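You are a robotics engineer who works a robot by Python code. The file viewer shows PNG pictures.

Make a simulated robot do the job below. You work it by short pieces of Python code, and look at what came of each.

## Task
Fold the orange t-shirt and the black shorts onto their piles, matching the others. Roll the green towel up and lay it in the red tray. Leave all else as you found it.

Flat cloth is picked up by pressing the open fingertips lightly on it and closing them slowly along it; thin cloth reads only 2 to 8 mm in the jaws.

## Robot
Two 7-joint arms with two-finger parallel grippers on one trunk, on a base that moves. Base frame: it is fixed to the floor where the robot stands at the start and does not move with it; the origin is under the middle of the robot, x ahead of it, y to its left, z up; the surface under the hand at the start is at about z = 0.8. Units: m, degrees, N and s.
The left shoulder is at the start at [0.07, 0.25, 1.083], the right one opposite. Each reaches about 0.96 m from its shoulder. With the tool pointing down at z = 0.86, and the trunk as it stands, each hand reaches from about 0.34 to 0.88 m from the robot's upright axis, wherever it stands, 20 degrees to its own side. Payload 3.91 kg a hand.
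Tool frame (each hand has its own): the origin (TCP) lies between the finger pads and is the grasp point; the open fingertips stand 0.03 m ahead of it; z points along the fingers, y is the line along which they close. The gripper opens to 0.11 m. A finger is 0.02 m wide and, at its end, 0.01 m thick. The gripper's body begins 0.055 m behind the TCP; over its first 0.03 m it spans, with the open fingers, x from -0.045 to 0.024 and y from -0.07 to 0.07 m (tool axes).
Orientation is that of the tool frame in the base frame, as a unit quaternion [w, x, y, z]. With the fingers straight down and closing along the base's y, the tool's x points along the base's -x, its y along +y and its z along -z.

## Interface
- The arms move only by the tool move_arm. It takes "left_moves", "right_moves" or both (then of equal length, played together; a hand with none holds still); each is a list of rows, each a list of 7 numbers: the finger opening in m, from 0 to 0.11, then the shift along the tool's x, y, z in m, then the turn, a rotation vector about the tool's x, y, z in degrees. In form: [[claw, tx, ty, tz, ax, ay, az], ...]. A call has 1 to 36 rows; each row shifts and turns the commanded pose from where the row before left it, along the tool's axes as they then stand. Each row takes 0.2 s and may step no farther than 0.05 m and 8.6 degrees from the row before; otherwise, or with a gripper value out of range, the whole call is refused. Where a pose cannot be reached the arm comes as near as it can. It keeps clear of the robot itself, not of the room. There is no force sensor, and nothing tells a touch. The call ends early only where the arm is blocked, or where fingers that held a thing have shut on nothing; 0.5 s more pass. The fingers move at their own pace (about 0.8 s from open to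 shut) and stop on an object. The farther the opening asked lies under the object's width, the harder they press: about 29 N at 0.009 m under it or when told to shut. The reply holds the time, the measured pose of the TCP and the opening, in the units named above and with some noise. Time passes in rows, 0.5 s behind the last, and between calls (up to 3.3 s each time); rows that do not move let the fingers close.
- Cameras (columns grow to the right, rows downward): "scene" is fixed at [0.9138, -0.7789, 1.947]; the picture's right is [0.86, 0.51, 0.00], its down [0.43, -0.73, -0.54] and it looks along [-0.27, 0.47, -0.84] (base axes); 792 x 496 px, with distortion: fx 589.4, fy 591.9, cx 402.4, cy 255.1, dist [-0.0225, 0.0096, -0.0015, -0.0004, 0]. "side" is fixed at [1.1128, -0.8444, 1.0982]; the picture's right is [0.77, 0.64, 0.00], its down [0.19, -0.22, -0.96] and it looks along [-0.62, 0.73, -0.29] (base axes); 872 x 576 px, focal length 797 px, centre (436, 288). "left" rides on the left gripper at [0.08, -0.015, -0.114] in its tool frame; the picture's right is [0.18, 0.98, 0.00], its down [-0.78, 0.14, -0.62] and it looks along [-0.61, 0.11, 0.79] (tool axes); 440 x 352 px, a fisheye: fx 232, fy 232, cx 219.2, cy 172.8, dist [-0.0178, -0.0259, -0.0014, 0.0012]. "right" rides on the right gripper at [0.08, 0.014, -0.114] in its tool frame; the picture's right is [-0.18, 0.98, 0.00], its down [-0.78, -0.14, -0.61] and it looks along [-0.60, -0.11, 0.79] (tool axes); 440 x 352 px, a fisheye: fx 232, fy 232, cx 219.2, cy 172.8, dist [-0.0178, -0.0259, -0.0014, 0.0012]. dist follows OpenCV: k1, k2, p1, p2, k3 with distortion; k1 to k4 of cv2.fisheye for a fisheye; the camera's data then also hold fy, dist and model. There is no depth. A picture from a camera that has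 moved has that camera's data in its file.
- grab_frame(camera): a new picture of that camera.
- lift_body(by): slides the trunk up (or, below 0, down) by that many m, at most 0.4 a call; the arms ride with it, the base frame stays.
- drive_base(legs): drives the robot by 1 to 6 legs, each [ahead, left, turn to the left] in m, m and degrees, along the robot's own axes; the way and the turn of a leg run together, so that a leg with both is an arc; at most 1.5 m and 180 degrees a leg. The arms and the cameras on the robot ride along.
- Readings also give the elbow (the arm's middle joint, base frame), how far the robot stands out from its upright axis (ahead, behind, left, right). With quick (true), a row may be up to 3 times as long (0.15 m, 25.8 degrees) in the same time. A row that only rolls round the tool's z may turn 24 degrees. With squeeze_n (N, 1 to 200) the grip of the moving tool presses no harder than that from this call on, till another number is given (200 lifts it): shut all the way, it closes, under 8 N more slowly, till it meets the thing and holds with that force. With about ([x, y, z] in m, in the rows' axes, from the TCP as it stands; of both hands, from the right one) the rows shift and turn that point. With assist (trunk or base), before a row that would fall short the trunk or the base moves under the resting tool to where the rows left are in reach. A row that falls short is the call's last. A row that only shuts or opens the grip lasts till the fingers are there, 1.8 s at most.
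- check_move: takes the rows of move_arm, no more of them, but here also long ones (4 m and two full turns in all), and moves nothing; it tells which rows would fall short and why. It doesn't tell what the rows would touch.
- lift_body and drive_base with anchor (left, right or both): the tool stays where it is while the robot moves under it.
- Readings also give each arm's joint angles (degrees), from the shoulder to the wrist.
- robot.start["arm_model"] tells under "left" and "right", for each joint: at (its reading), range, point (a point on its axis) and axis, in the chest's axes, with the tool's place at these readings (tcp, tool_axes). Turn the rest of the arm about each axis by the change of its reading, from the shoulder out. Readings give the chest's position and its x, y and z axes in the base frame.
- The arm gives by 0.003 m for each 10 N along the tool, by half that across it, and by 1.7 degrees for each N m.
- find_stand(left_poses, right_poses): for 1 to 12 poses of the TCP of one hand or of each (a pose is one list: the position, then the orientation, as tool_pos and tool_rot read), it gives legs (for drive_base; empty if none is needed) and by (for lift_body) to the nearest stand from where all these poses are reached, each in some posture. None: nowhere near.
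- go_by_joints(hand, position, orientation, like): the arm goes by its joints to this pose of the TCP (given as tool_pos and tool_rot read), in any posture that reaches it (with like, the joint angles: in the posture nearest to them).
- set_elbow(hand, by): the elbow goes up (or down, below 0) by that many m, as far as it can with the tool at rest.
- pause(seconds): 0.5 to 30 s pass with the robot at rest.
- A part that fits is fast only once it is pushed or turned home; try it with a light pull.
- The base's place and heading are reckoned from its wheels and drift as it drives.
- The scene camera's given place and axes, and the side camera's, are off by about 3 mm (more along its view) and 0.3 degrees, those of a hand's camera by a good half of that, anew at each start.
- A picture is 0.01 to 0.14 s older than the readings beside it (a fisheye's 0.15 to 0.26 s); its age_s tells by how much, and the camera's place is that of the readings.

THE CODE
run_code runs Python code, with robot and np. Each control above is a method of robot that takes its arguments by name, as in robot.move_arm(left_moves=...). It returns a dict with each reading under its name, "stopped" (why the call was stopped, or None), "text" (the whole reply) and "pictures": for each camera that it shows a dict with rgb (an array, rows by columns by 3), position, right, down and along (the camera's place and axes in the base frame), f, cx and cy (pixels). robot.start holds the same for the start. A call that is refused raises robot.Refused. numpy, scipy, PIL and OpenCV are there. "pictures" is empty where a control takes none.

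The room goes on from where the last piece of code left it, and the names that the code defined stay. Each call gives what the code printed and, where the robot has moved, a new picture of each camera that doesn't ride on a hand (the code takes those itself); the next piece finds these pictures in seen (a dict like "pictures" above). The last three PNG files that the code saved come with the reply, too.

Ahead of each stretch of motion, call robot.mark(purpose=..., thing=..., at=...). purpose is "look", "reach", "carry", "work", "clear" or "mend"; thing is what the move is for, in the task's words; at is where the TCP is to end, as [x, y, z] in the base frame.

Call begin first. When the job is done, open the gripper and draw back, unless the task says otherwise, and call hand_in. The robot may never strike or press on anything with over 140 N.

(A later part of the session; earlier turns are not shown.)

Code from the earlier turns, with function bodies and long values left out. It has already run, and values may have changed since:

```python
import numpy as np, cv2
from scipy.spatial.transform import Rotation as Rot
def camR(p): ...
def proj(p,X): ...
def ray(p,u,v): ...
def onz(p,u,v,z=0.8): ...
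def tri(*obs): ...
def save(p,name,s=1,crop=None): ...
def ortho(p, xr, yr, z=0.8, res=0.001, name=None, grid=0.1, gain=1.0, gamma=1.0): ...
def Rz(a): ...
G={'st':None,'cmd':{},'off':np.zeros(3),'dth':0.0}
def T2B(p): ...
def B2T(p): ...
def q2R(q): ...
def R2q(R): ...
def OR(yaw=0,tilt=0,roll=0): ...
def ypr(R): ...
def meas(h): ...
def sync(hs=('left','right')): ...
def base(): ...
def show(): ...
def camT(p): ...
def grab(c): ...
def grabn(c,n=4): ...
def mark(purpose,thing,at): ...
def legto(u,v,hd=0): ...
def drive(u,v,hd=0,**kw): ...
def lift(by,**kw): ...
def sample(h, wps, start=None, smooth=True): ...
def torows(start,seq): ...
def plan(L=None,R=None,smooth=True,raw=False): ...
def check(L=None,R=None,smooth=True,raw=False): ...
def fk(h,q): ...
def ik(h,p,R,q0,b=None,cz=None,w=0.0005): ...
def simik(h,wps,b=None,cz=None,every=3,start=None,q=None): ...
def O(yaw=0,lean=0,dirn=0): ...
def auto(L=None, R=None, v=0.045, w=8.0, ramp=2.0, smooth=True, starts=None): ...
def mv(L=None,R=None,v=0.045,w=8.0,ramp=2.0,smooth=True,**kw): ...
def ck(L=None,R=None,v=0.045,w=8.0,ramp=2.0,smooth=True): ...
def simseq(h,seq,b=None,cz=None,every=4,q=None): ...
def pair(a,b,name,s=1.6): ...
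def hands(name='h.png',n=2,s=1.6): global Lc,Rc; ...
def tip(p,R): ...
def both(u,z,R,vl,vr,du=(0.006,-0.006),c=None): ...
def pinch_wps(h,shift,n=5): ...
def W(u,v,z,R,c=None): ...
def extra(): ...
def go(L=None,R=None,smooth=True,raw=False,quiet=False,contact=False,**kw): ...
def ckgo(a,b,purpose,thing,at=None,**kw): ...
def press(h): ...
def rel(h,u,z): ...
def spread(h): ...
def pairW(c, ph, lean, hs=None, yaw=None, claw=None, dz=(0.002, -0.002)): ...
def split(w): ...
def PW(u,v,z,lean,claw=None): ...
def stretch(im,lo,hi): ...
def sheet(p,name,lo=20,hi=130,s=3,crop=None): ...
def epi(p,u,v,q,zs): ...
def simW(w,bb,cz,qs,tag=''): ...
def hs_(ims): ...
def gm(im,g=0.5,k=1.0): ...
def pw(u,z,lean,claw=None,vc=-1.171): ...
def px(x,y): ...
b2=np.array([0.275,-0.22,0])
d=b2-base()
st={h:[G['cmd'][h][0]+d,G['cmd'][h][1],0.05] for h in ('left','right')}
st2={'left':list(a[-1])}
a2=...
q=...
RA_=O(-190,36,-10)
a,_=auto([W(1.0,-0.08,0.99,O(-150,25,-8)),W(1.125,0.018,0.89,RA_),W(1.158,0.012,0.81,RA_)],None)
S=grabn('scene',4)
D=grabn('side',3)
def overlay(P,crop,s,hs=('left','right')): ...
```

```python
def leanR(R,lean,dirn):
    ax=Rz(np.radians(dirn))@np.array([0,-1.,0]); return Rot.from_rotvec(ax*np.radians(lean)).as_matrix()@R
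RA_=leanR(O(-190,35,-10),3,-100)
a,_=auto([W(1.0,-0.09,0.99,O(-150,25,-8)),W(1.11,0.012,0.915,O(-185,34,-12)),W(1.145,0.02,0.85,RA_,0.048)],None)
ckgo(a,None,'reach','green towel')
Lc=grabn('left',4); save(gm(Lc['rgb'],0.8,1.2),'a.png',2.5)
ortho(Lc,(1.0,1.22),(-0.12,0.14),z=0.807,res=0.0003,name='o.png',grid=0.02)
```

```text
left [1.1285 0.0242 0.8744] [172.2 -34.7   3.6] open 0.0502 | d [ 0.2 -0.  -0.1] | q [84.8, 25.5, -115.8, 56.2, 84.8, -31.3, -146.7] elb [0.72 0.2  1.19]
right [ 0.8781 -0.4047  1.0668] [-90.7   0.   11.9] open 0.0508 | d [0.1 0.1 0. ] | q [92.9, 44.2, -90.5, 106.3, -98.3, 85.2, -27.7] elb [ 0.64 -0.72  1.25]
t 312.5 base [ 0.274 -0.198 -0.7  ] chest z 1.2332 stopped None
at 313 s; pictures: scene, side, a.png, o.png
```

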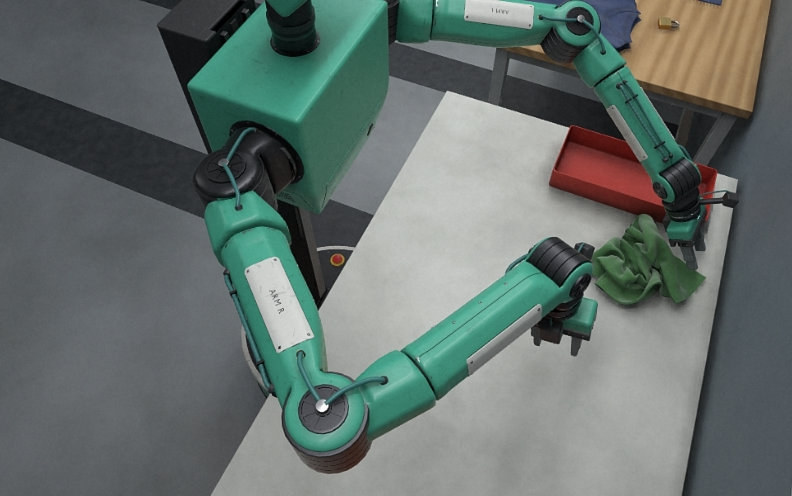

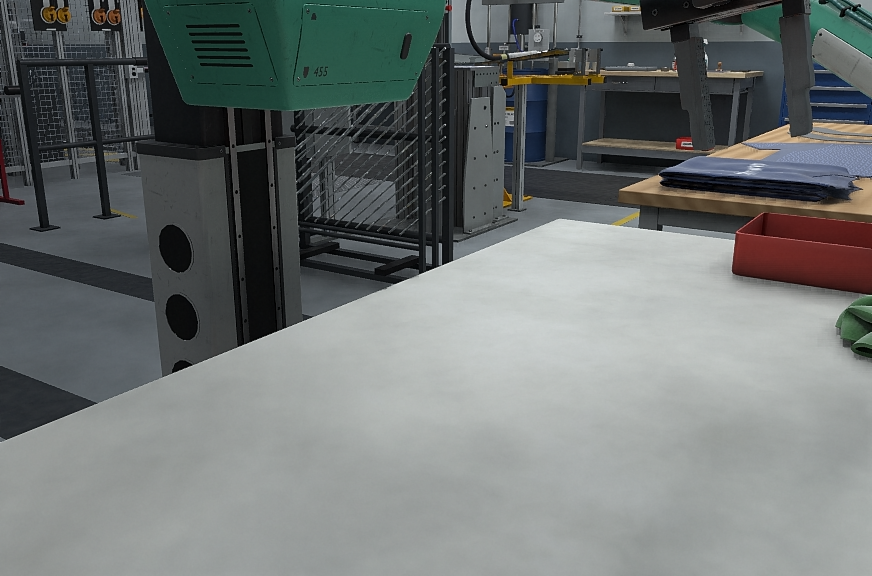

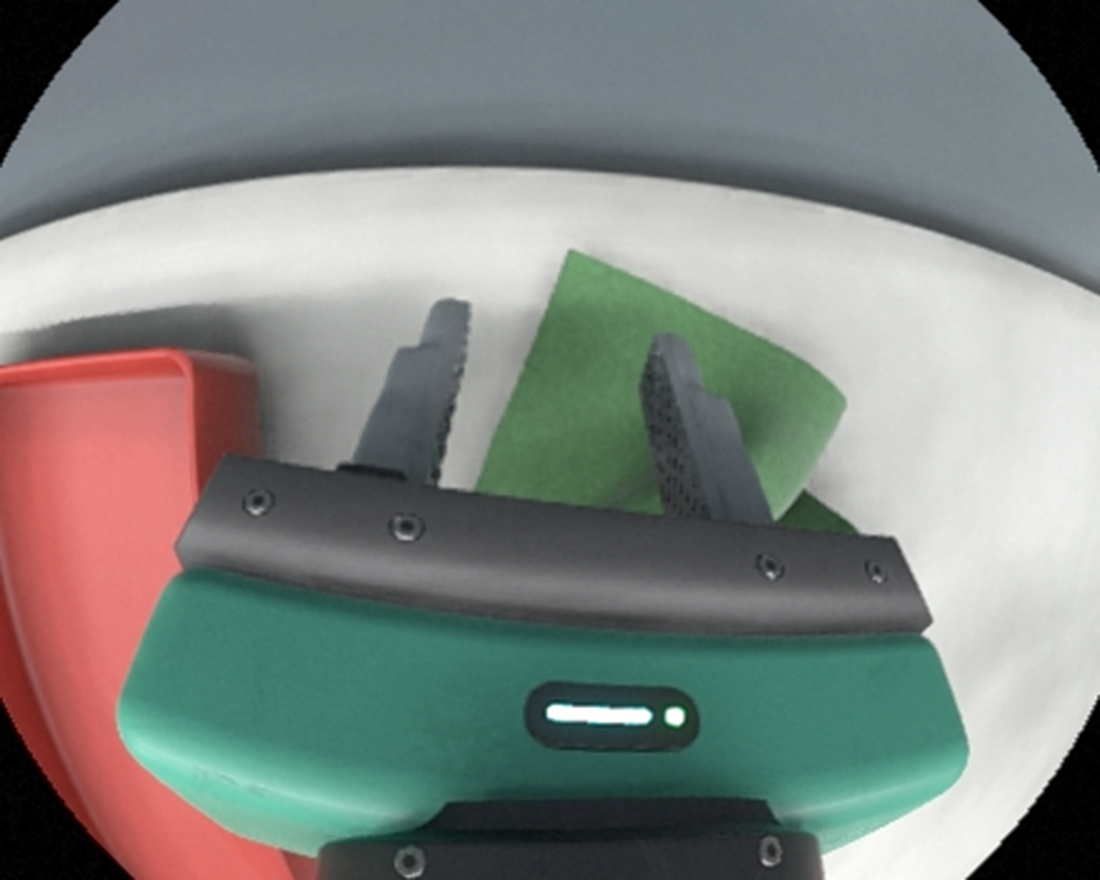

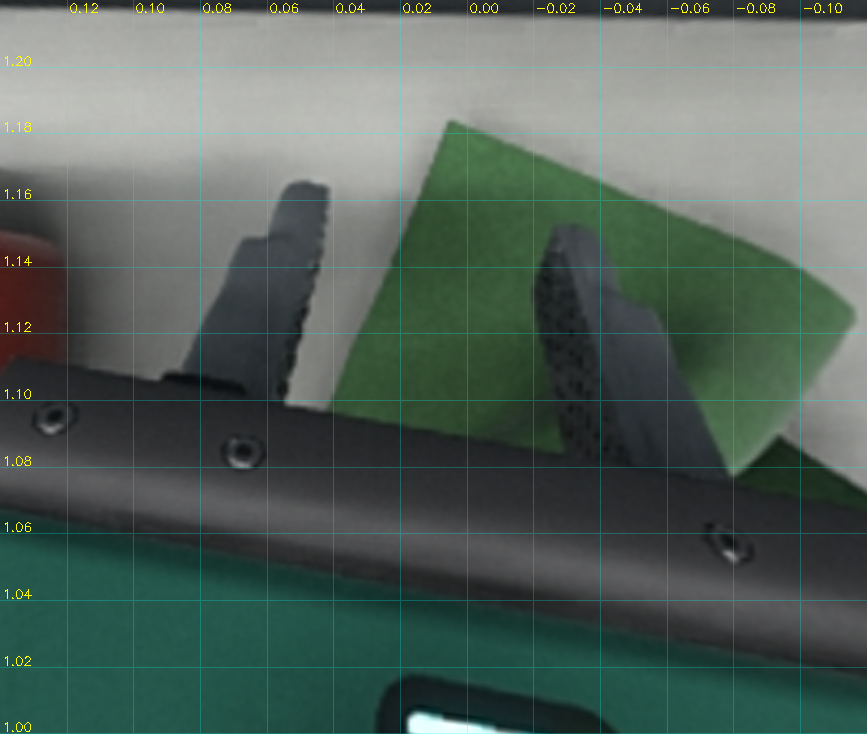

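```python
a=sample('left',[(3,)+W(1.166,0.003,0.818,RA_),(2,)+W(1.166,0.003,0.805,RA_)])
ckgo(a,None,'reach','green towel',contact=True)
print(press('left'))
Lc=grabn('left',3); save(gm(Lc['rgb'],0.8,1.2),'a.png',2)
```

```text
left [1.15   0.0072 0.8373] [172.4 -35.5   3.8] open 0.0478 | d [ 0.8 -0.   7.8] | q [78.7, 18.6, -113.1, 42.8, 90.6, -29.2, -155.8] elb [0.73 0.16 1.15]
right [ 0.8771 -0.4052  1.0668] [-90.7  -0.1  12. ] open 0.0508 | d [-0.9 -0.4  0. ] | q [92.7, 44.1, -90.6, 106.1, -98.4, 85.0, -27.8] elb [ 0.64 -0.72  1.25]
t 314.0 base [ 0.274 -0.198 -0.7  ] chest z 1.2346 stopped None
0.0077591172535528274
at 314 s; pictures: scene, side, a.png
```

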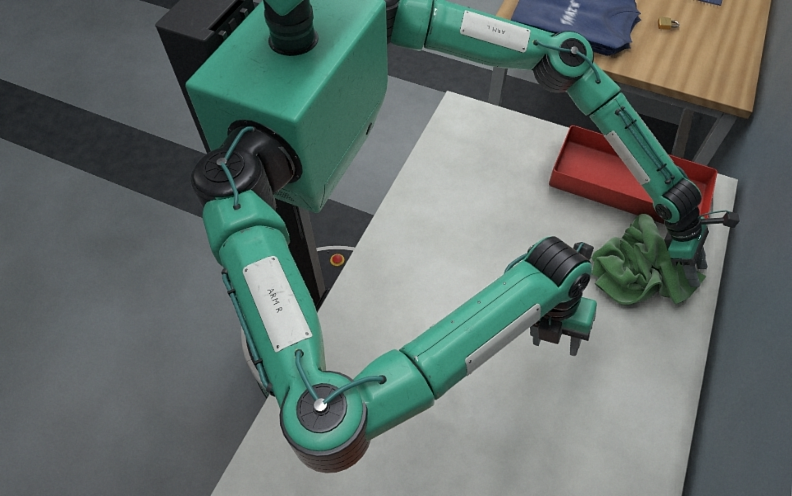

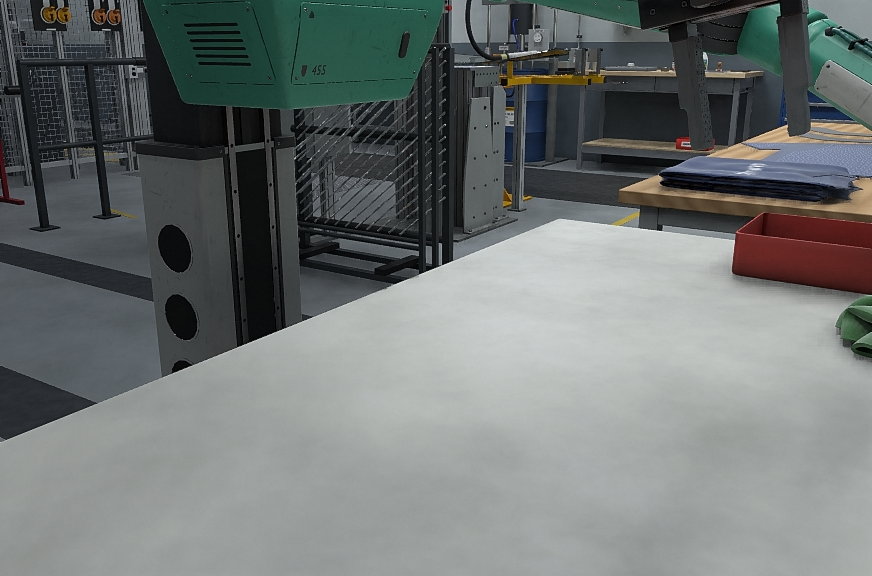

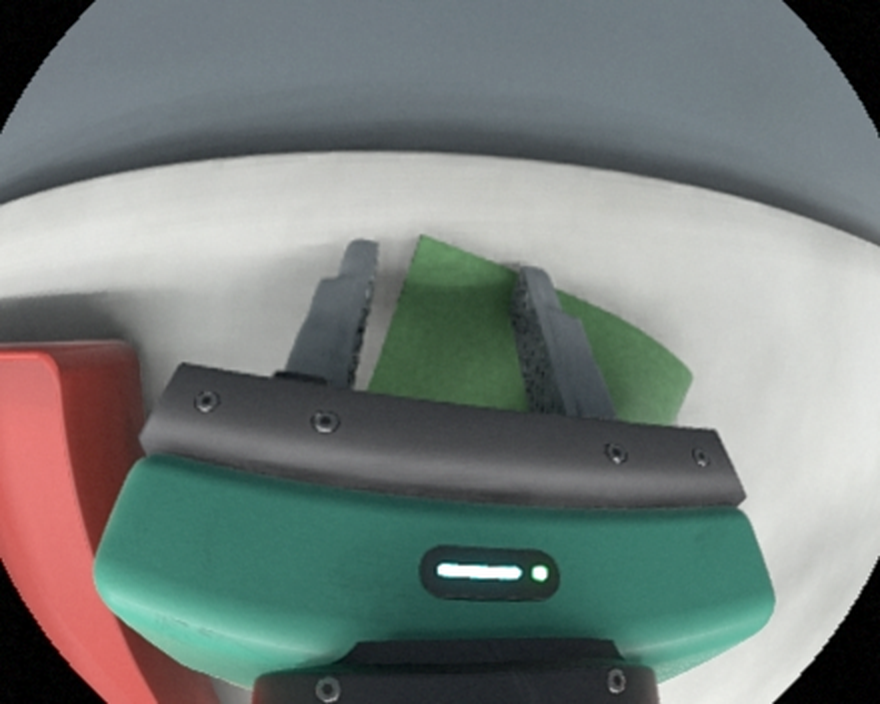

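```python
p,R,c=G['cmd']['left']; s=np.array([-0.174,-0.985,0])*0.022
wps=[(1,p+[0,0,0.003],None,0.048),(5,p+s*0.81+[0,0,0.003],None,0.013),(1,p+s+[0,0,0.003],None,0.0),(1,None,None,0.0)]
mark('reach','green towel',p+s)
go(wps,None,contact=True,smooth=False)
Lc=grabn('left',3); save(gm(Lc['rgb'],0.8,1.2),'a.png',2)
```

```text
left [ 1.1469 -0.0144  0.8383] [172.3 -35.3   3.7] open 0.0071 | d [ 1.5 -0.   5.8] | q [79.3, 17.3, -114.1, 44.1, 87.8, -29.7, -151.1] elb [0.73 0.15 1.16]
right [ 0.8775 -0.405   1.0669] [-90.7   0.   11.9] open 0.0508 | d [-0.5 -0.2  0.1] | q [92.8, 44.2, -90.6, 106.1, -98.4, 85.1, -27.8] elb [ 0.64 -0.72  1.25]
t 315.8 base [ 0.274 -0.198 -0.7  ] chest z 1.2342 stopped None
at 316 s; pictures: scene, side, a.png
```

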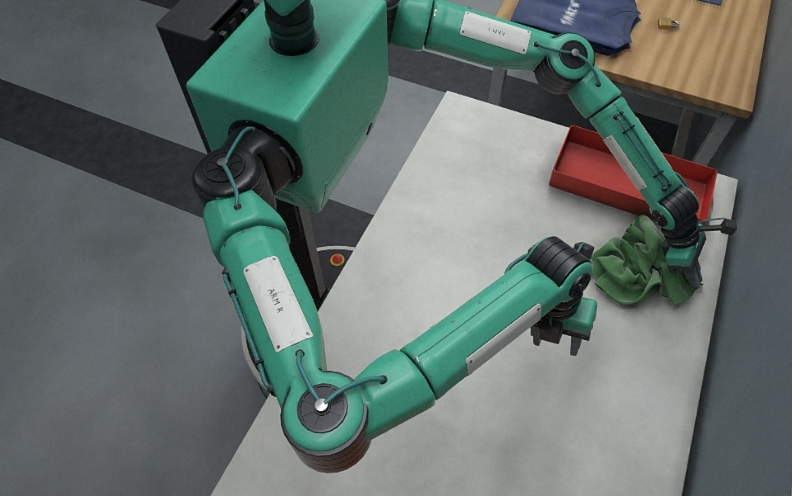

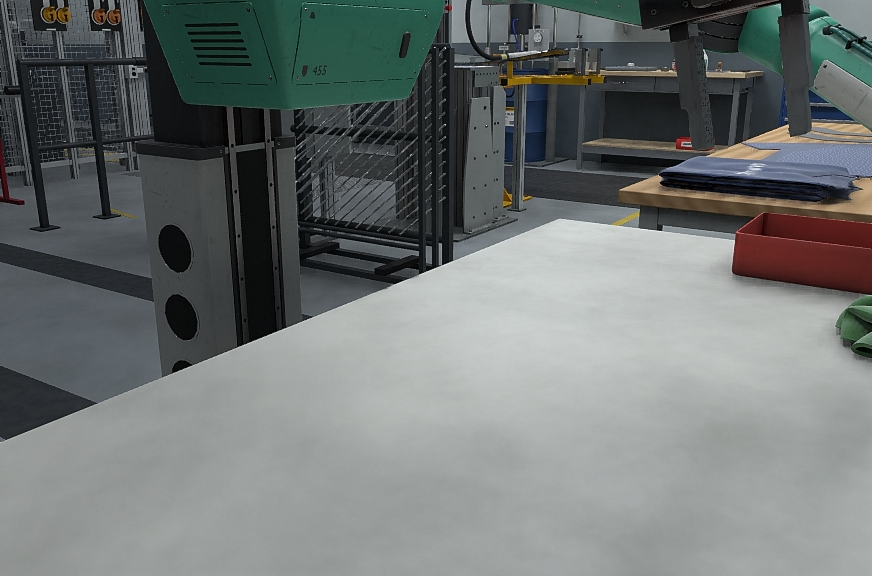

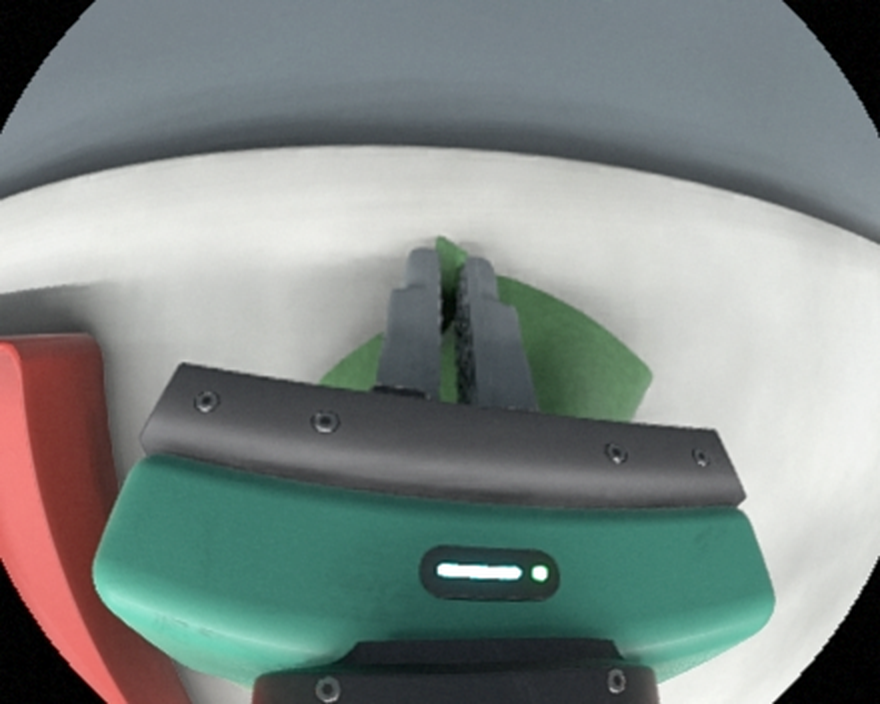

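```python
LW=[W(1.14,-0.03,0.90,O(-190,40,-12)),W(1.06,-0.08,1.10,O(-190,58,-12)),W(0.96,-0.15,1.29,O(-192,72,-12)),W(0.88,-0.19,1.37,O(-195,80,-15))]
RW=[W(0.86,-0.42,1.04,O(-95,22,20)),W(0.81,-0.44,1.045,O(-105,42,35)),W(0.76,-0.44,1.05,O(-120,62,45)),W(0.735,-0.43,1.05,O(-130,75,50))]
a,b=auto(LW,RW,v=0.04,w=7,ramp=3)
simseq('right',b,every=5)
ckgo(a,b,'work','green towel',contact=True)
hands(n=2)
```

```text
right 5 [ 0.83 -0.43  1.07] q [  88.   59.  -87.  121. -106.   69.  -19.] err 0.000 0.0 elb [ 0.55 -0.78  1.23]
right 10 [ 0.79 -0.45  1.07] q [  80.   75.  -86.  132. -113.   46.   -9.] err 0.000 0.0 elb [ 0.45 -0.83  1.22]
right 15 [ 0.74 -0.46  1.06] q [  72.   87.  -89.  137. -118.   18.    3.] err 0.000 0.0 elb [ 0.37 -0.85  1.22]
right 19 [ 0.72 -0.45  1.06] q [  68.   90.  -94.  137. -117.   -3.    7.] err 0.000 0.0 elb [ 0.35 -0.85  1.23]
left [ 0.8516 -0.1827  1.3754] [165.  -79.6  -0.2] open 0.0053 | d [ 0.1 -0.3  0.2] | q [127.9, 30.8, -99.8, 122.4, 41.3, -71.6, -85.2] elb [0.63 0.23 1.45]
right [ 0.7164 -0.4537  1.0583] [-130.1  -74.9   -0.3] open 0.0508 | d [ 0.1 -1.5  0.5] | q [62.4, 89.8, -88.5, 137.5, -115.7, -2.1, 5.6] elb [ 0.35 -0.85  1.23]
t 320.7 base [ 0.274 -0.198 -0.7  ] chest z 1.2347 stopped None
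at 322 s; pictures: scene, side, h.png
```

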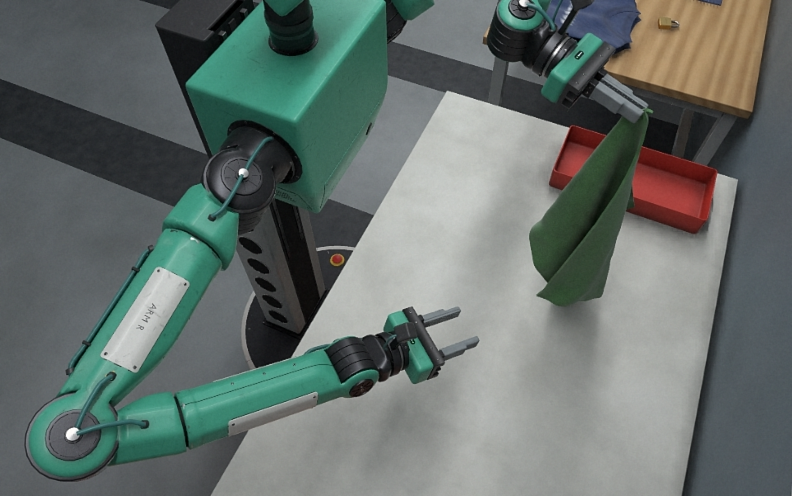

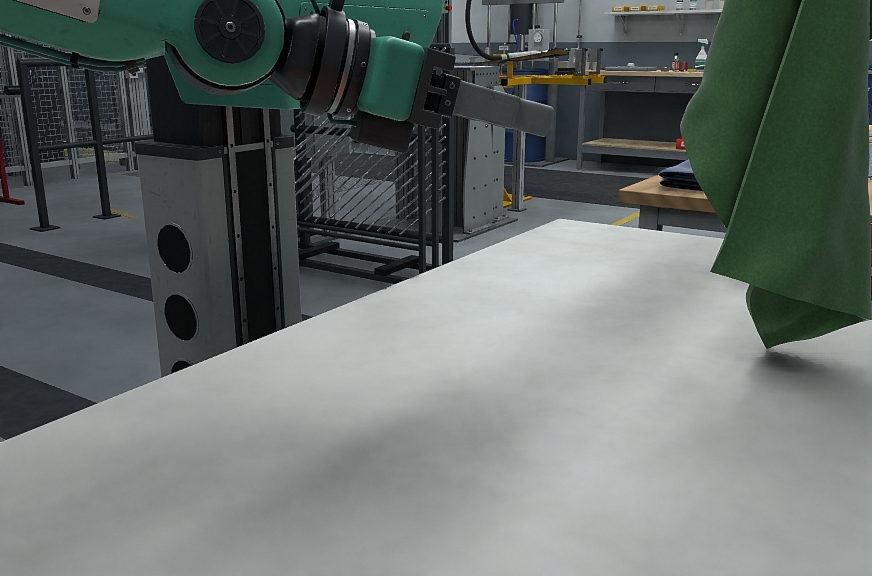

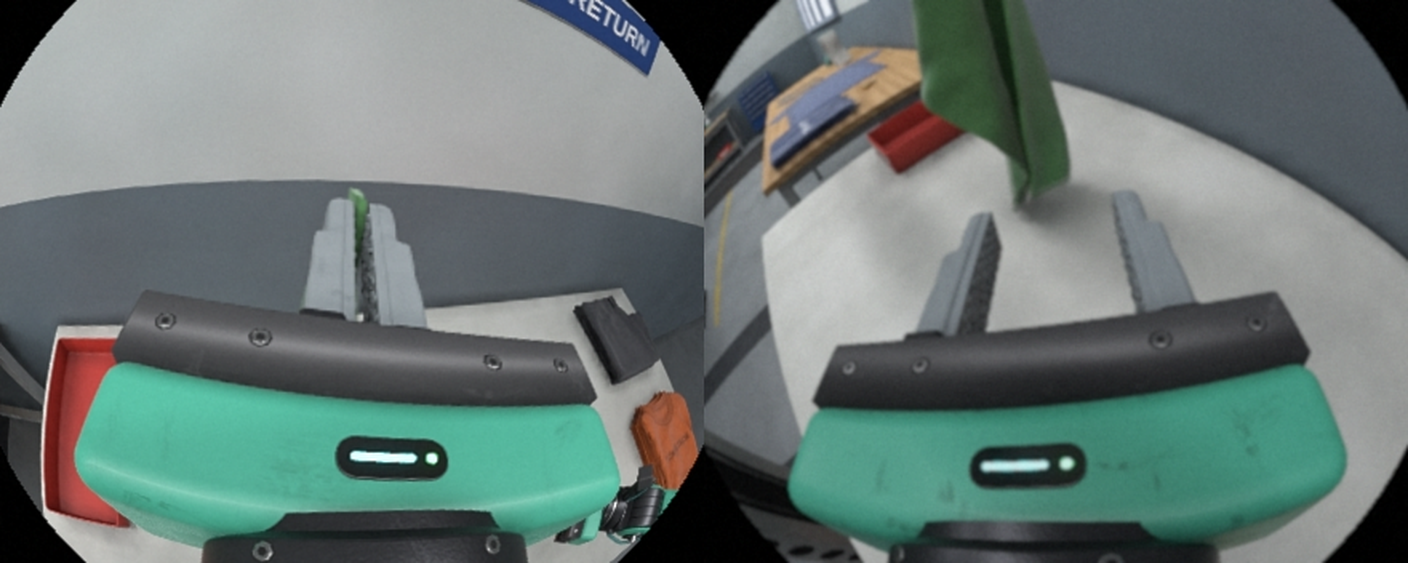

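```python
S=grabn('scene',6); D=grabn('side',3); Rc=grabn('right',3)
save(gm(S['rgb'][90:320,510:680],0.7,1.5),'a.png',5)
save(gm(D['rgb'][0:380,660:872],0.7,1.5),'b.png',3)
save(gm(Rc['rgb'][0:150,110:260],0.7,1.5),'c.png',6)
print('D',tri((S,536,295),(D,711,271)))
print('C',tri((Rc,(1016-704)/1.6,208/1.6),(D,767,349)))
print('bulge',tri((S,530,236),(D,681,124)))
print('right',tri((S,602,296),(D,871,321)))
```

```text
D (array([ 0.8336871 , -0.23901571,  0.90288219]), array([0.0006, 0.0006]))
C (array([ 0.8663724 , -0.13186287,  0.79511891]), array([0.006, 0.006]))
bulge (array([ 0.78342758, -0.19916644,  1.02942297]), array([0.0015, 0.0015]))
right (array([ 0.96216237, -0.15552536,  0.85527856]), array([0.0012, 0.0012]))
at 325 s; pictures: a.png, b.png, c.png
```

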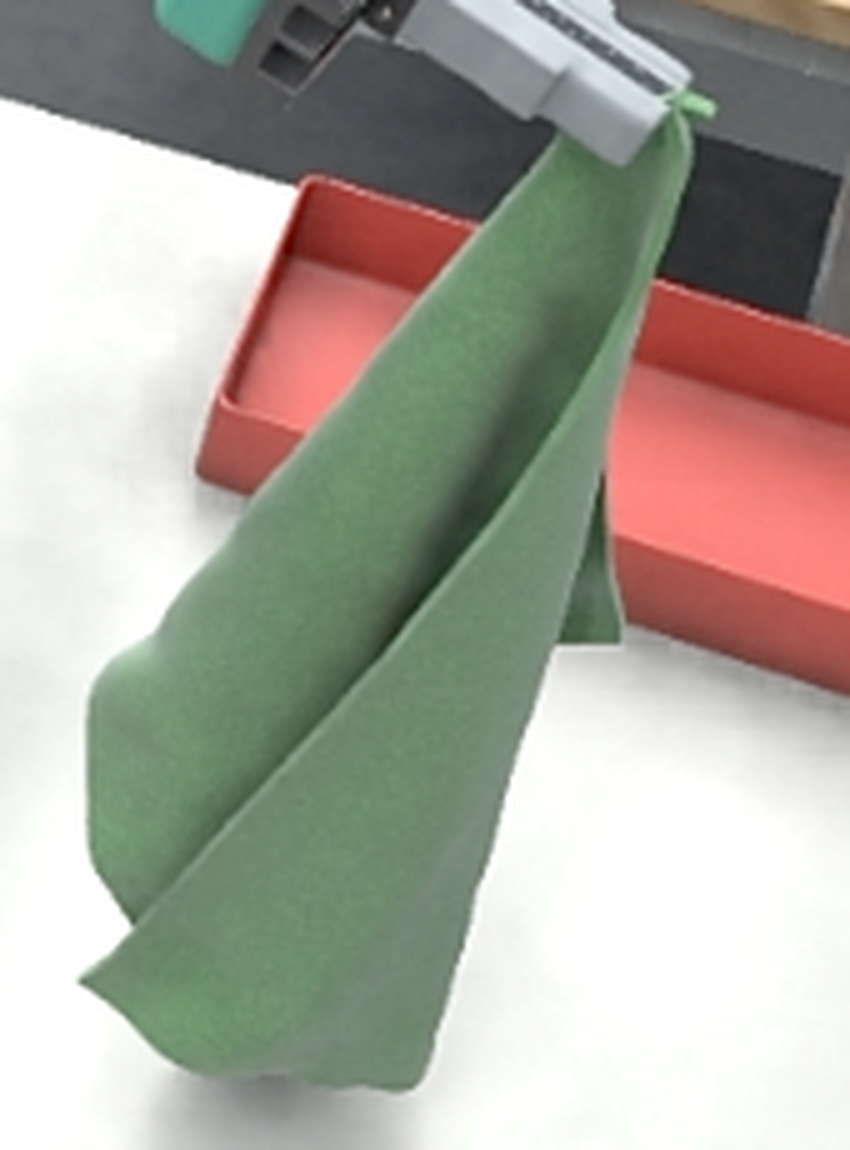

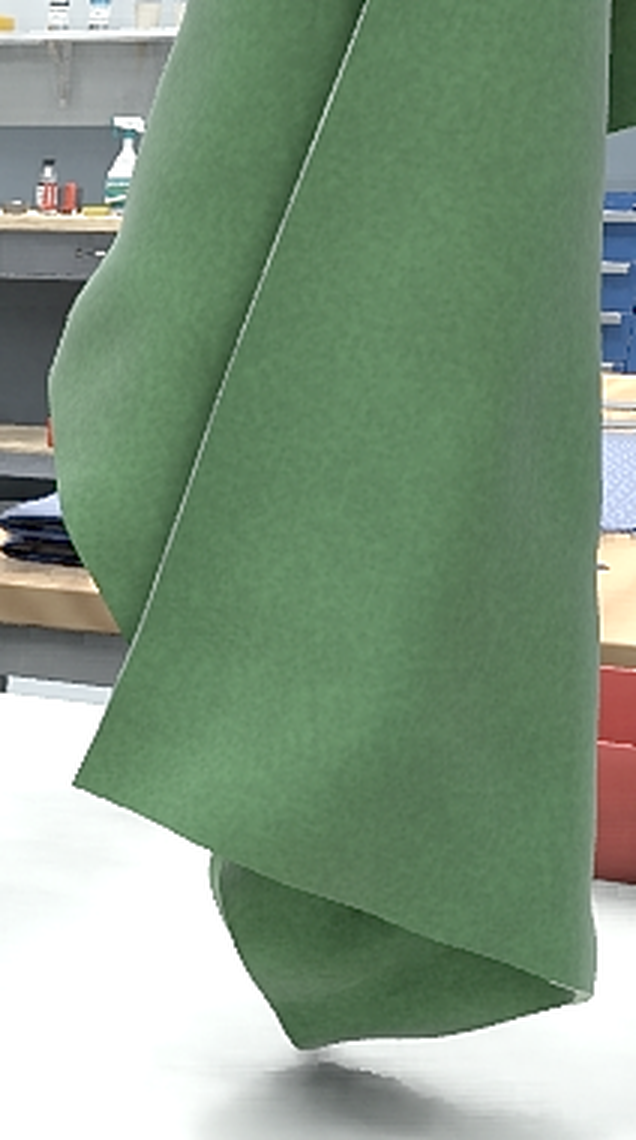

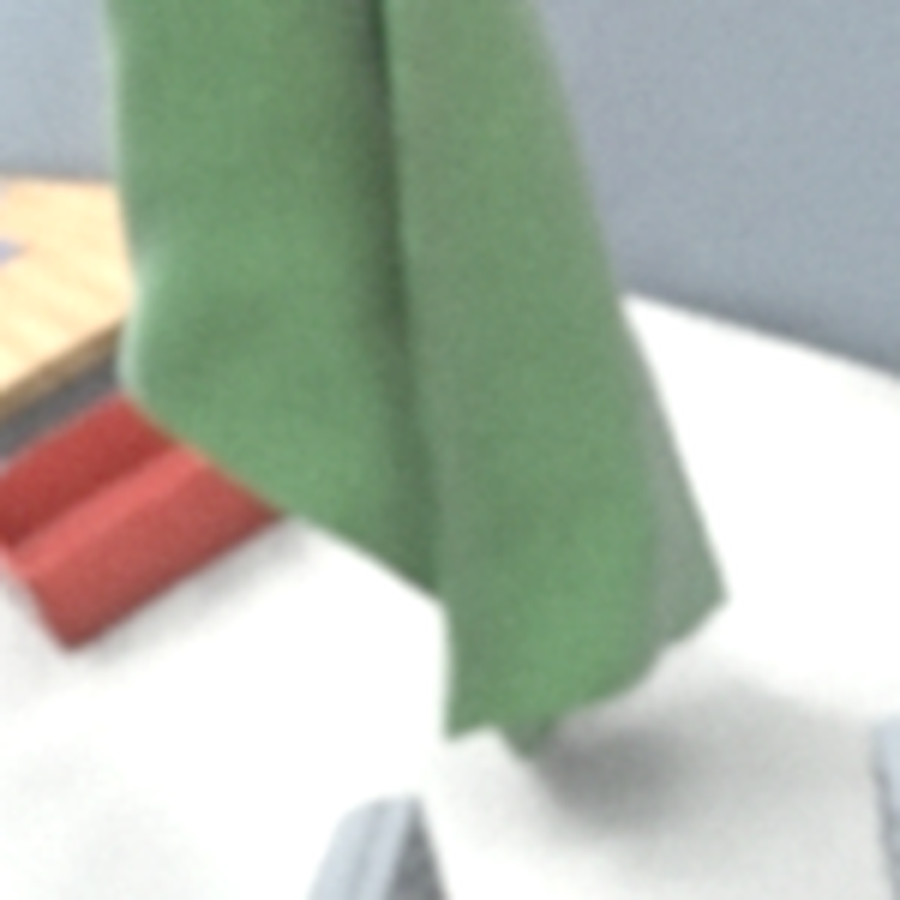

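```python
A_=meas('left')[0]+0.03*meas('left')[1][:,2]; print('A',A_)
sb=(510+622/5-0.5,90+645/5-0.5)
for x in (876,882,890,900):
    X,e=tri((S,*sb),(D,x,44-(x-863)*0.27)); print(x,X.round(3),e,np.linalg.norm(X-A_).round(3))
sb2=(510+560/5-0.5,90+643/5-0.5)
for x in (863,870):
    X,e=tri((S,*sb2),(D,x,44-(x-863)*0.27)); print('edge',x,X.round(3),e)
a,_=auto([W(0.84,-0.22,1.36,O(-235,80,-55)),W(0.80,-0.25,1.335,O(-278,80,-98))],None,w=6)
check(a,None,raw=True); simseq('left',a,every=4)
```

```text
A [ 0.8801299  -0.19017422  1.36997341]
876 [ 0.937 -0.146  1.106] [0.0084 0.0084] 0.274
882 [ 0.939 -0.146  1.107] [0.0061 0.0061] 0.274
890 [ 0.942 -0.146  1.108] [0.0031 0.0031] 0.273
900 [ 0.946 -0.146  1.109] [0.0007 0.0007] 0.273
edge 863 [ 0.922 -0.149  1.102] [0.0031 0.0031]
edge 870 [ 0.925 -0.149  1.103] [0.0004 0.0004]
left rows 16 max step 0.006 turn 5.7
every row is in reach
left 4 [ 0.84 -0.19  1.37] q [125.  38. -99. 124.  40. -49. -94.] err 0.000 0.0 elb [0.62 0.28 1.42]
left 8 [ 0.82 -0.2   1.36] q [ 126.   43. -105.  121.   49.  -18. -109.] err 0.000 0.0 elb [0.59 0.31 1.41]
left 12 [ 0.81 -0.21  1.35] q [ 138.   37. -126.  113.   46.   20. -107.] err 0.000 0.0 elb [0.58 0.28 1.47]
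left 16 [ 0.8  -0.22  1.34] q [ 134.   32. -128.  103.   38.   43. -104.] err 0.000 0.0 elb [0.6  0.25 1.47]
at 325 s; pictures: scene, side
```

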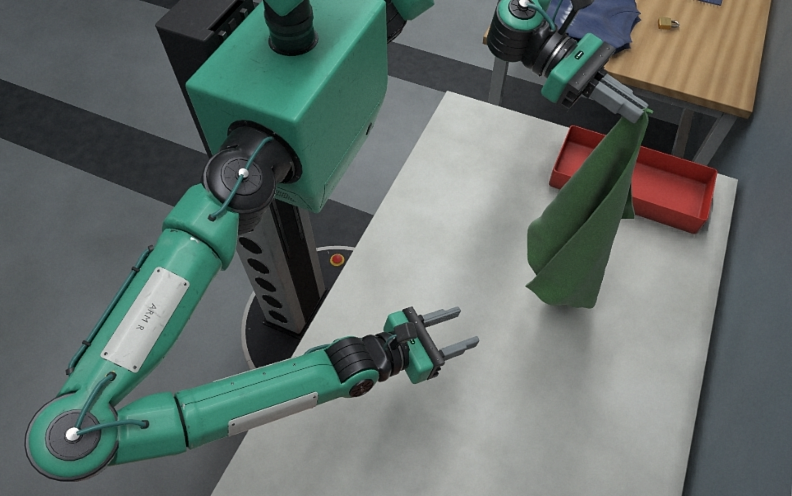

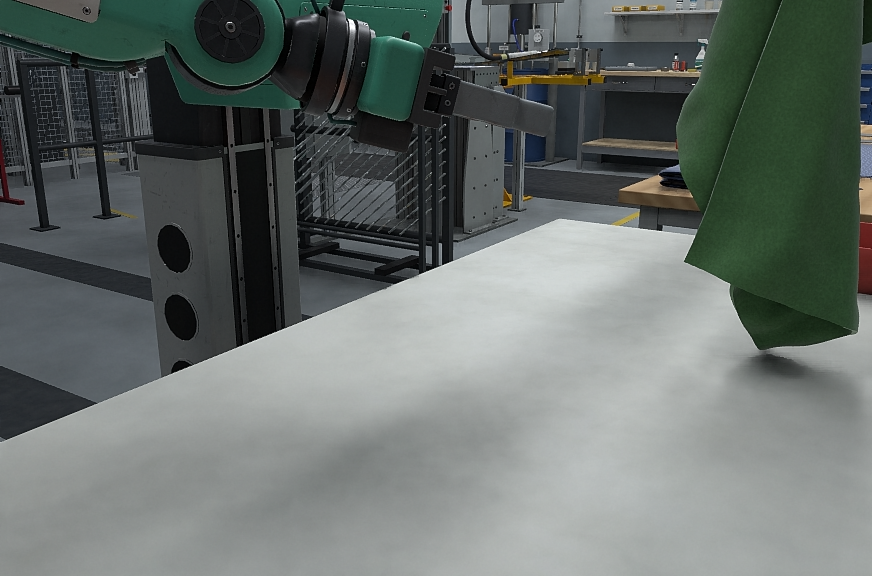

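```python
a,_=auto([W(0.90,-0.18,1.36,O(-145,60,0)),W(0.92,-0.17,1.335,O(-80,42,12))],None,w=6.5,ramp=3)
simseq('left',a,every=5)
ckgo(a,None,'work','green towel')
S=grabn('scene',3); D=grabn('side',2); Rc=grabn('right',2)
save(gm(S['rgb'][80:340,490:700],0.7,1.5),'a.png',4)
save(gm(Rc['rgb'],0.8,1.2),'c.png',2.5)
```

```text
left 5 [ 0.86 -0.18  1.38] q [125.  26. -95. 115.  53. -81. -71.] err 0.000 0.0 elb [0.65 0.21 1.45]
left 10 [ 0.88 -0.18  1.37] q [123.  22. -90. 105.  65. -90. -53.] err 0.000 0.0 elb [0.66 0.18 1.44]
left 15 [ 0.89 -0.18  1.37] q [120.  19. -87.  98.  70. -97. -28.] err 0.000 0.0 elb [0.68 0.16 1.43]
left 20 [ 0.9  -0.17  1.36] q [ 117.   18.  -84.   92.   74. -100.   -9.] err 0.000 0.0 elb [0.69 0.15 1.41]
left [ 0.9    -0.174   1.3569] [-79.3  -1.4  41.8] open 0.0049 | d [-0.3  0.2 -0.4] | q [116.7, 18.4, -83.4, 93.4, 73.9, -101.0, -8.5] elb [0.69 0.15 1.41]
right [ 0.7165 -0.4539  1.0584] [-130.1  -74.9   -0.3] open 0.0508 | d [ 0.1 -1.7  0.6] | q [62.4, 89.7, -88.6, 137.4, -116.0, -2.2, 5.8] elb [ 0.35 -0.85  1.23]
t 329.2 base [ 0.274 -0.198 -0.7  ] chest z 1.2356 stopped None
at 331 s; pictures: scene, side, a.png, c.png
```

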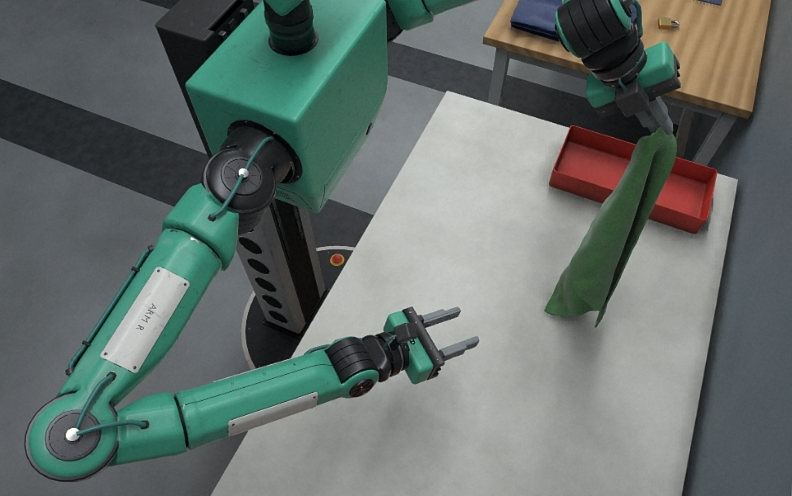

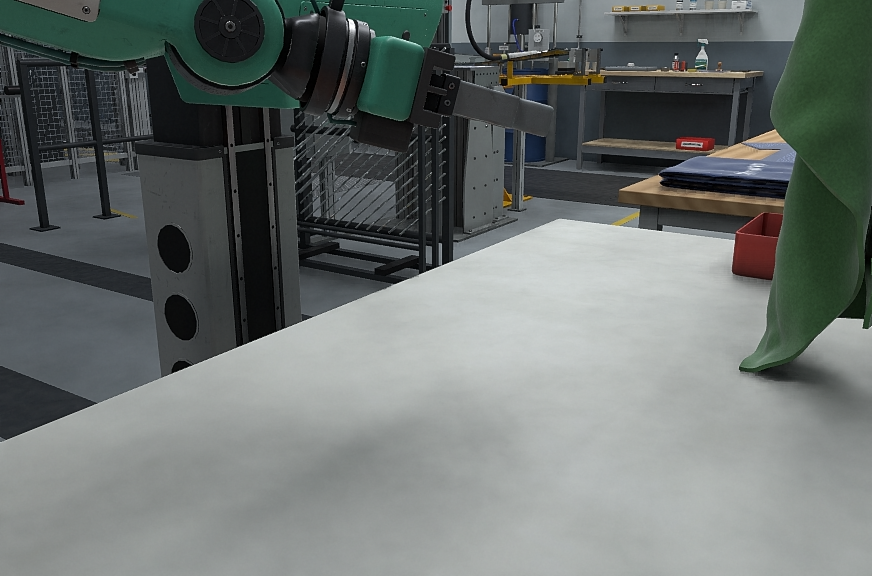

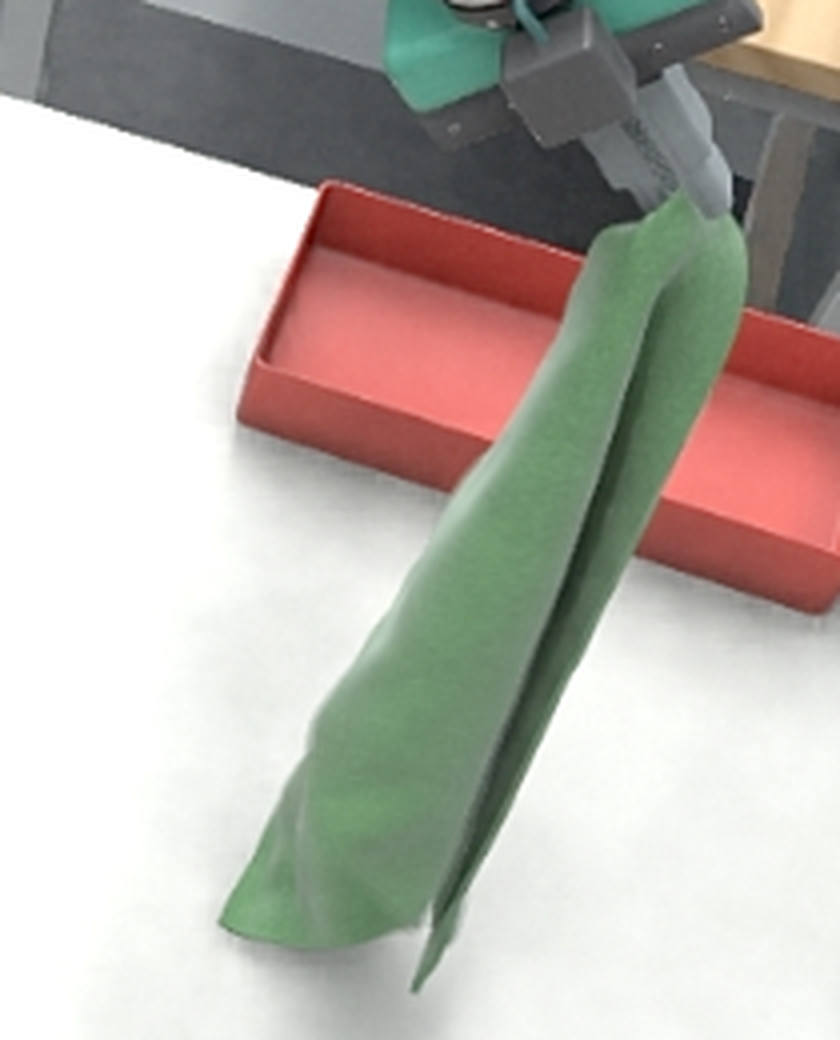

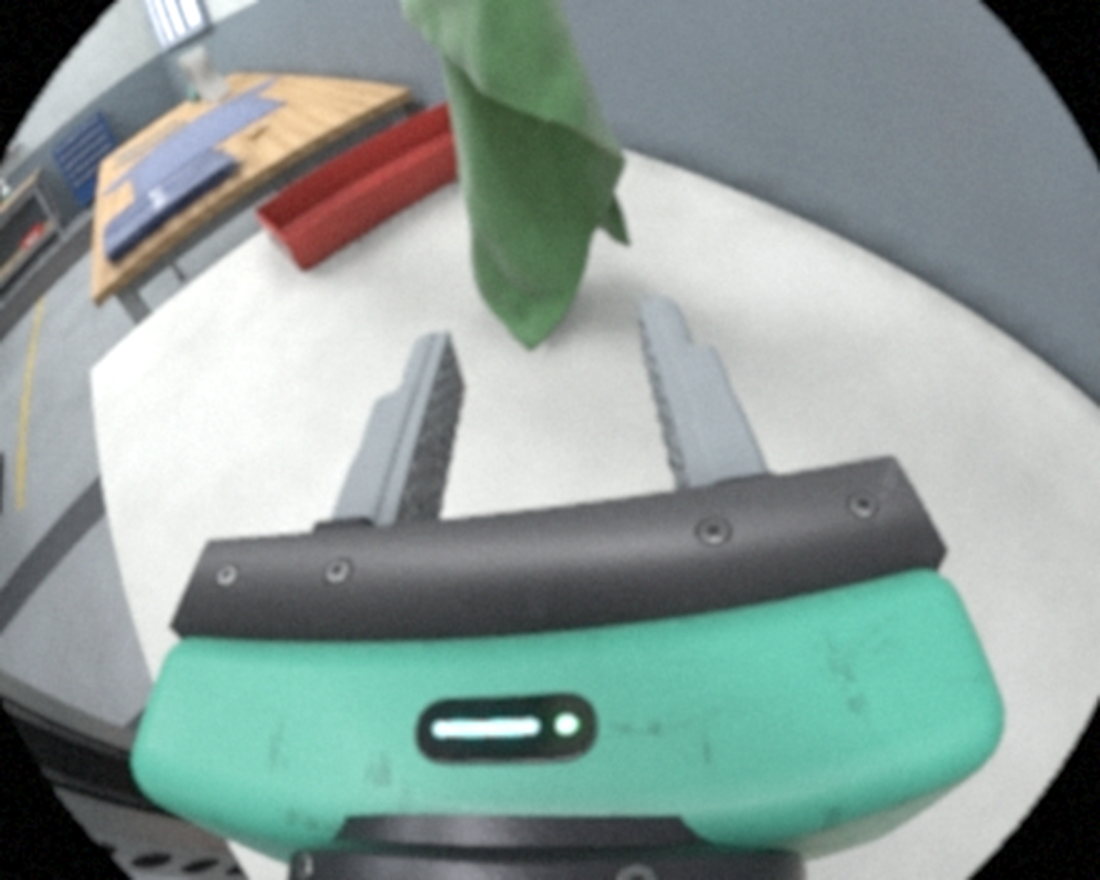

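```python
S=grabn('scene',3); D=grabn('side',3); Rc=grabn('right',4); Lc=grabn('left',4)
save(gm(Lc['rgb'],0.8,1.2),'a.png',2.5)
save(gm(Rc['rgb'][0:150,120:270],0.7,1.5),'c.png',6)
save(gm(D['rgb'][0:380,700:872],0.7,1.5),'b.png',3)
```

```text
at 331 s; pictures: a.png, c.png, b.png
```

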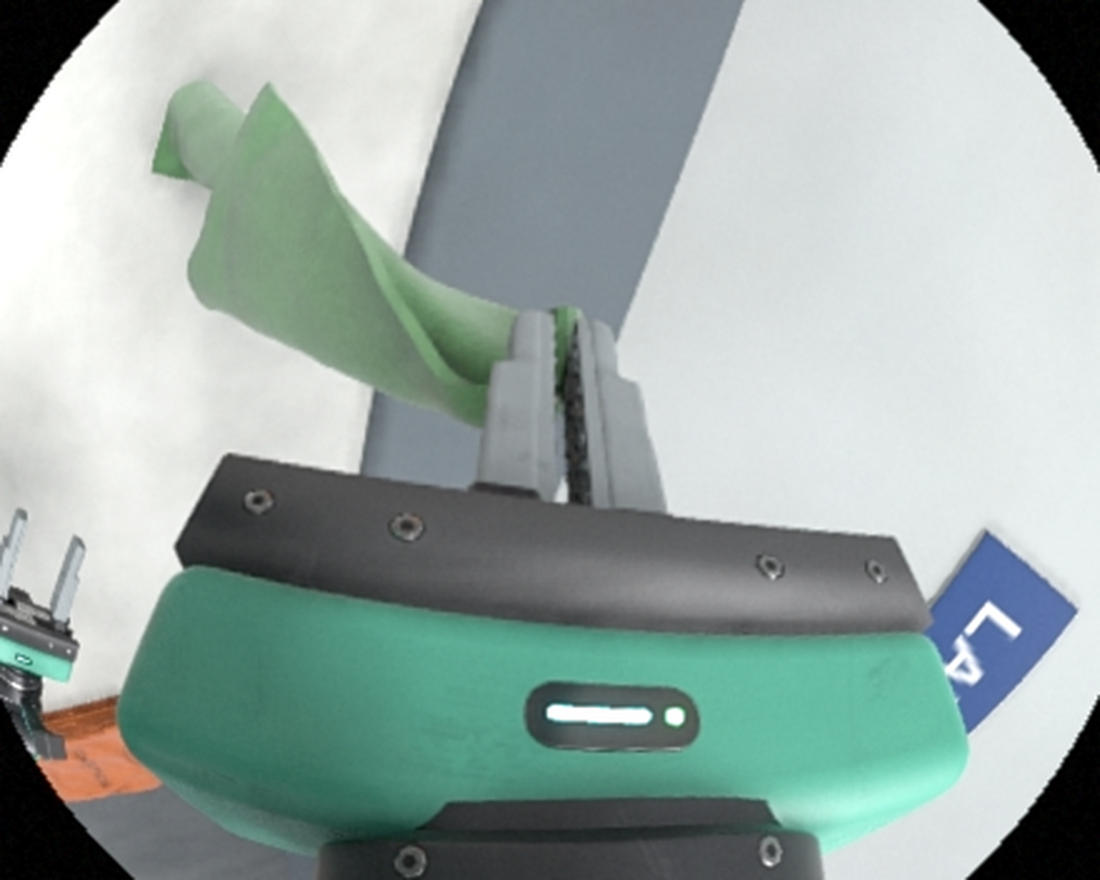

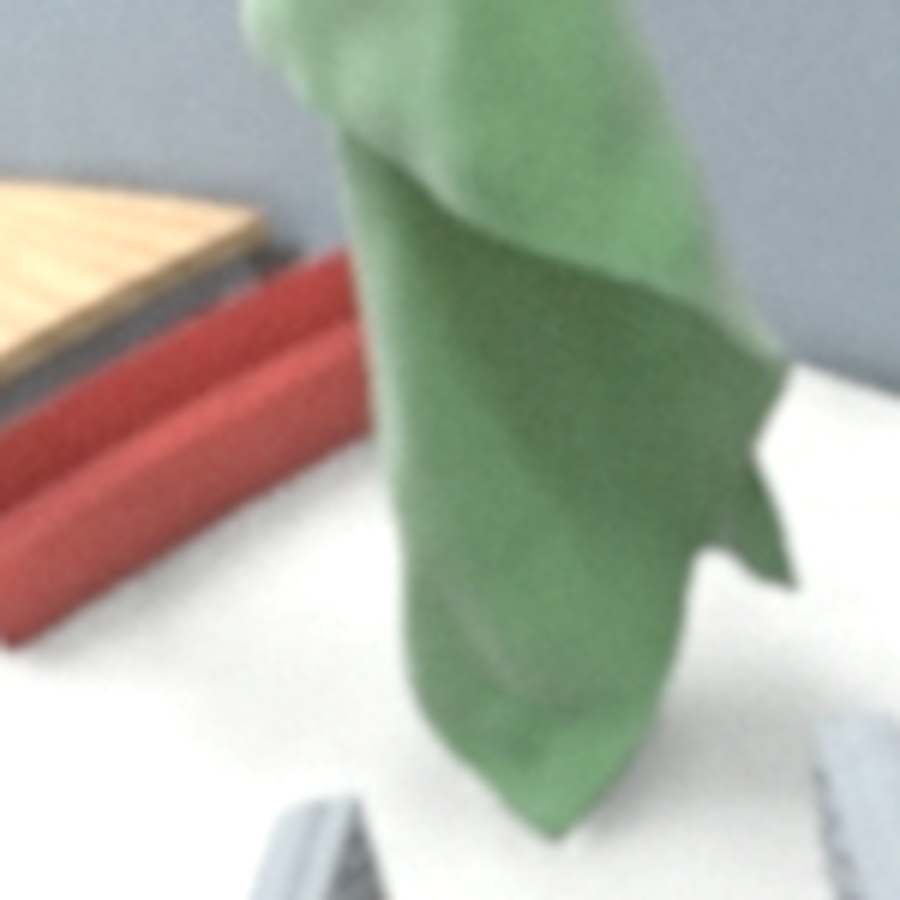

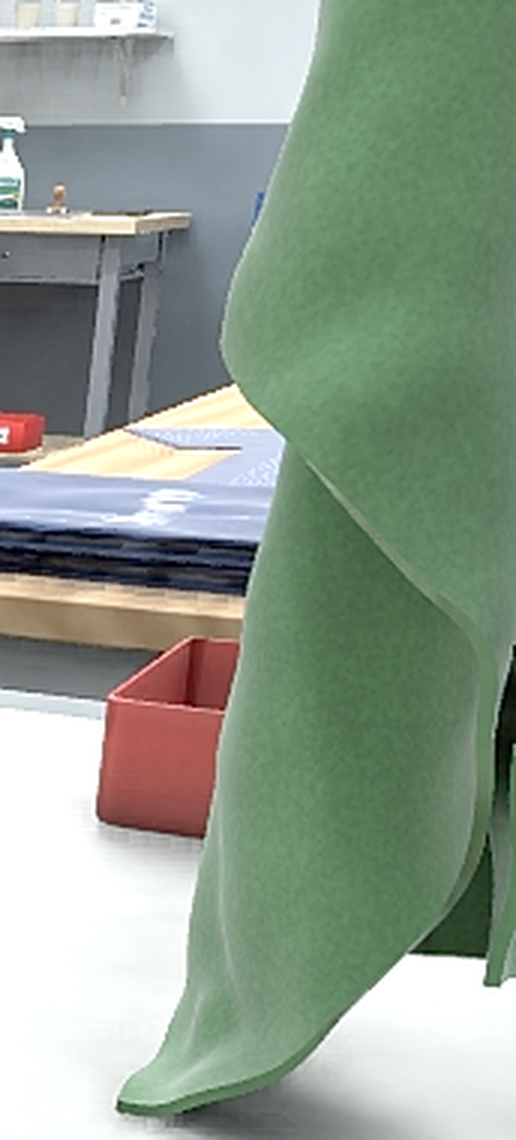

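```python
A_=meas('left')[0]+0.03*meas('left')[1][:,2]
def onsphere(P,x,y,c,r):
    w=ray(P,x,y); o=np.array(P['position'])-c; b=o@w; t=-b+np.sqrt(b*b-o@o+r*r); return np.array(P['position'])+t*w
print(A_,onsphere(Lc,268/2.5,83/2.5,A_,0.268),onsphere(Lc,215/2.5,185/2.5,A_,0.275))
a,_=auto([W(0.925,-0.20,1.335,O(-35,34,25)),W(0.92,-0.23,1.335,O(18,28,38))],None,w=6.5,ramp=3)
simseq('left',a,every=5); check(a,None,raw=True)
```

```text
[ 0.91957788 -0.1697873   1.33453078] [ 0.90437308 -0.11382494  1.0728802 ] [ 0.88564565 -0.18250734  1.06192887]
left 5 [ 0.91 -0.19  1.36] q [ 116.   12.  -83.   84.   75. -106.   13.] err 0.000 0.0 elb [0.7  0.11 1.41]
left 10 [ 0.91 -0.22  1.36] q [ 115.    6.  -81.   75.   77. -111.   42.] err 0.000 0.0 elb [0.71 0.07 1.41]
left 15 [ 0.91 -0.24  1.36] q [ 116.    1.  -83.   67.   82. -113.   73.] err 0.000 0.0 elb [0.7  0.04 1.42]
left 17 [ 0.91 -0.24  1.36] q [ 117.    1.  -84.   66.   84. -113.   79.] err 0.000 0.0 elb [0.7  0.03 1.42]
left rows 17 max step 0.005 turn 6.4
every row is in reach
at 331 s; pictures: scene, side
```

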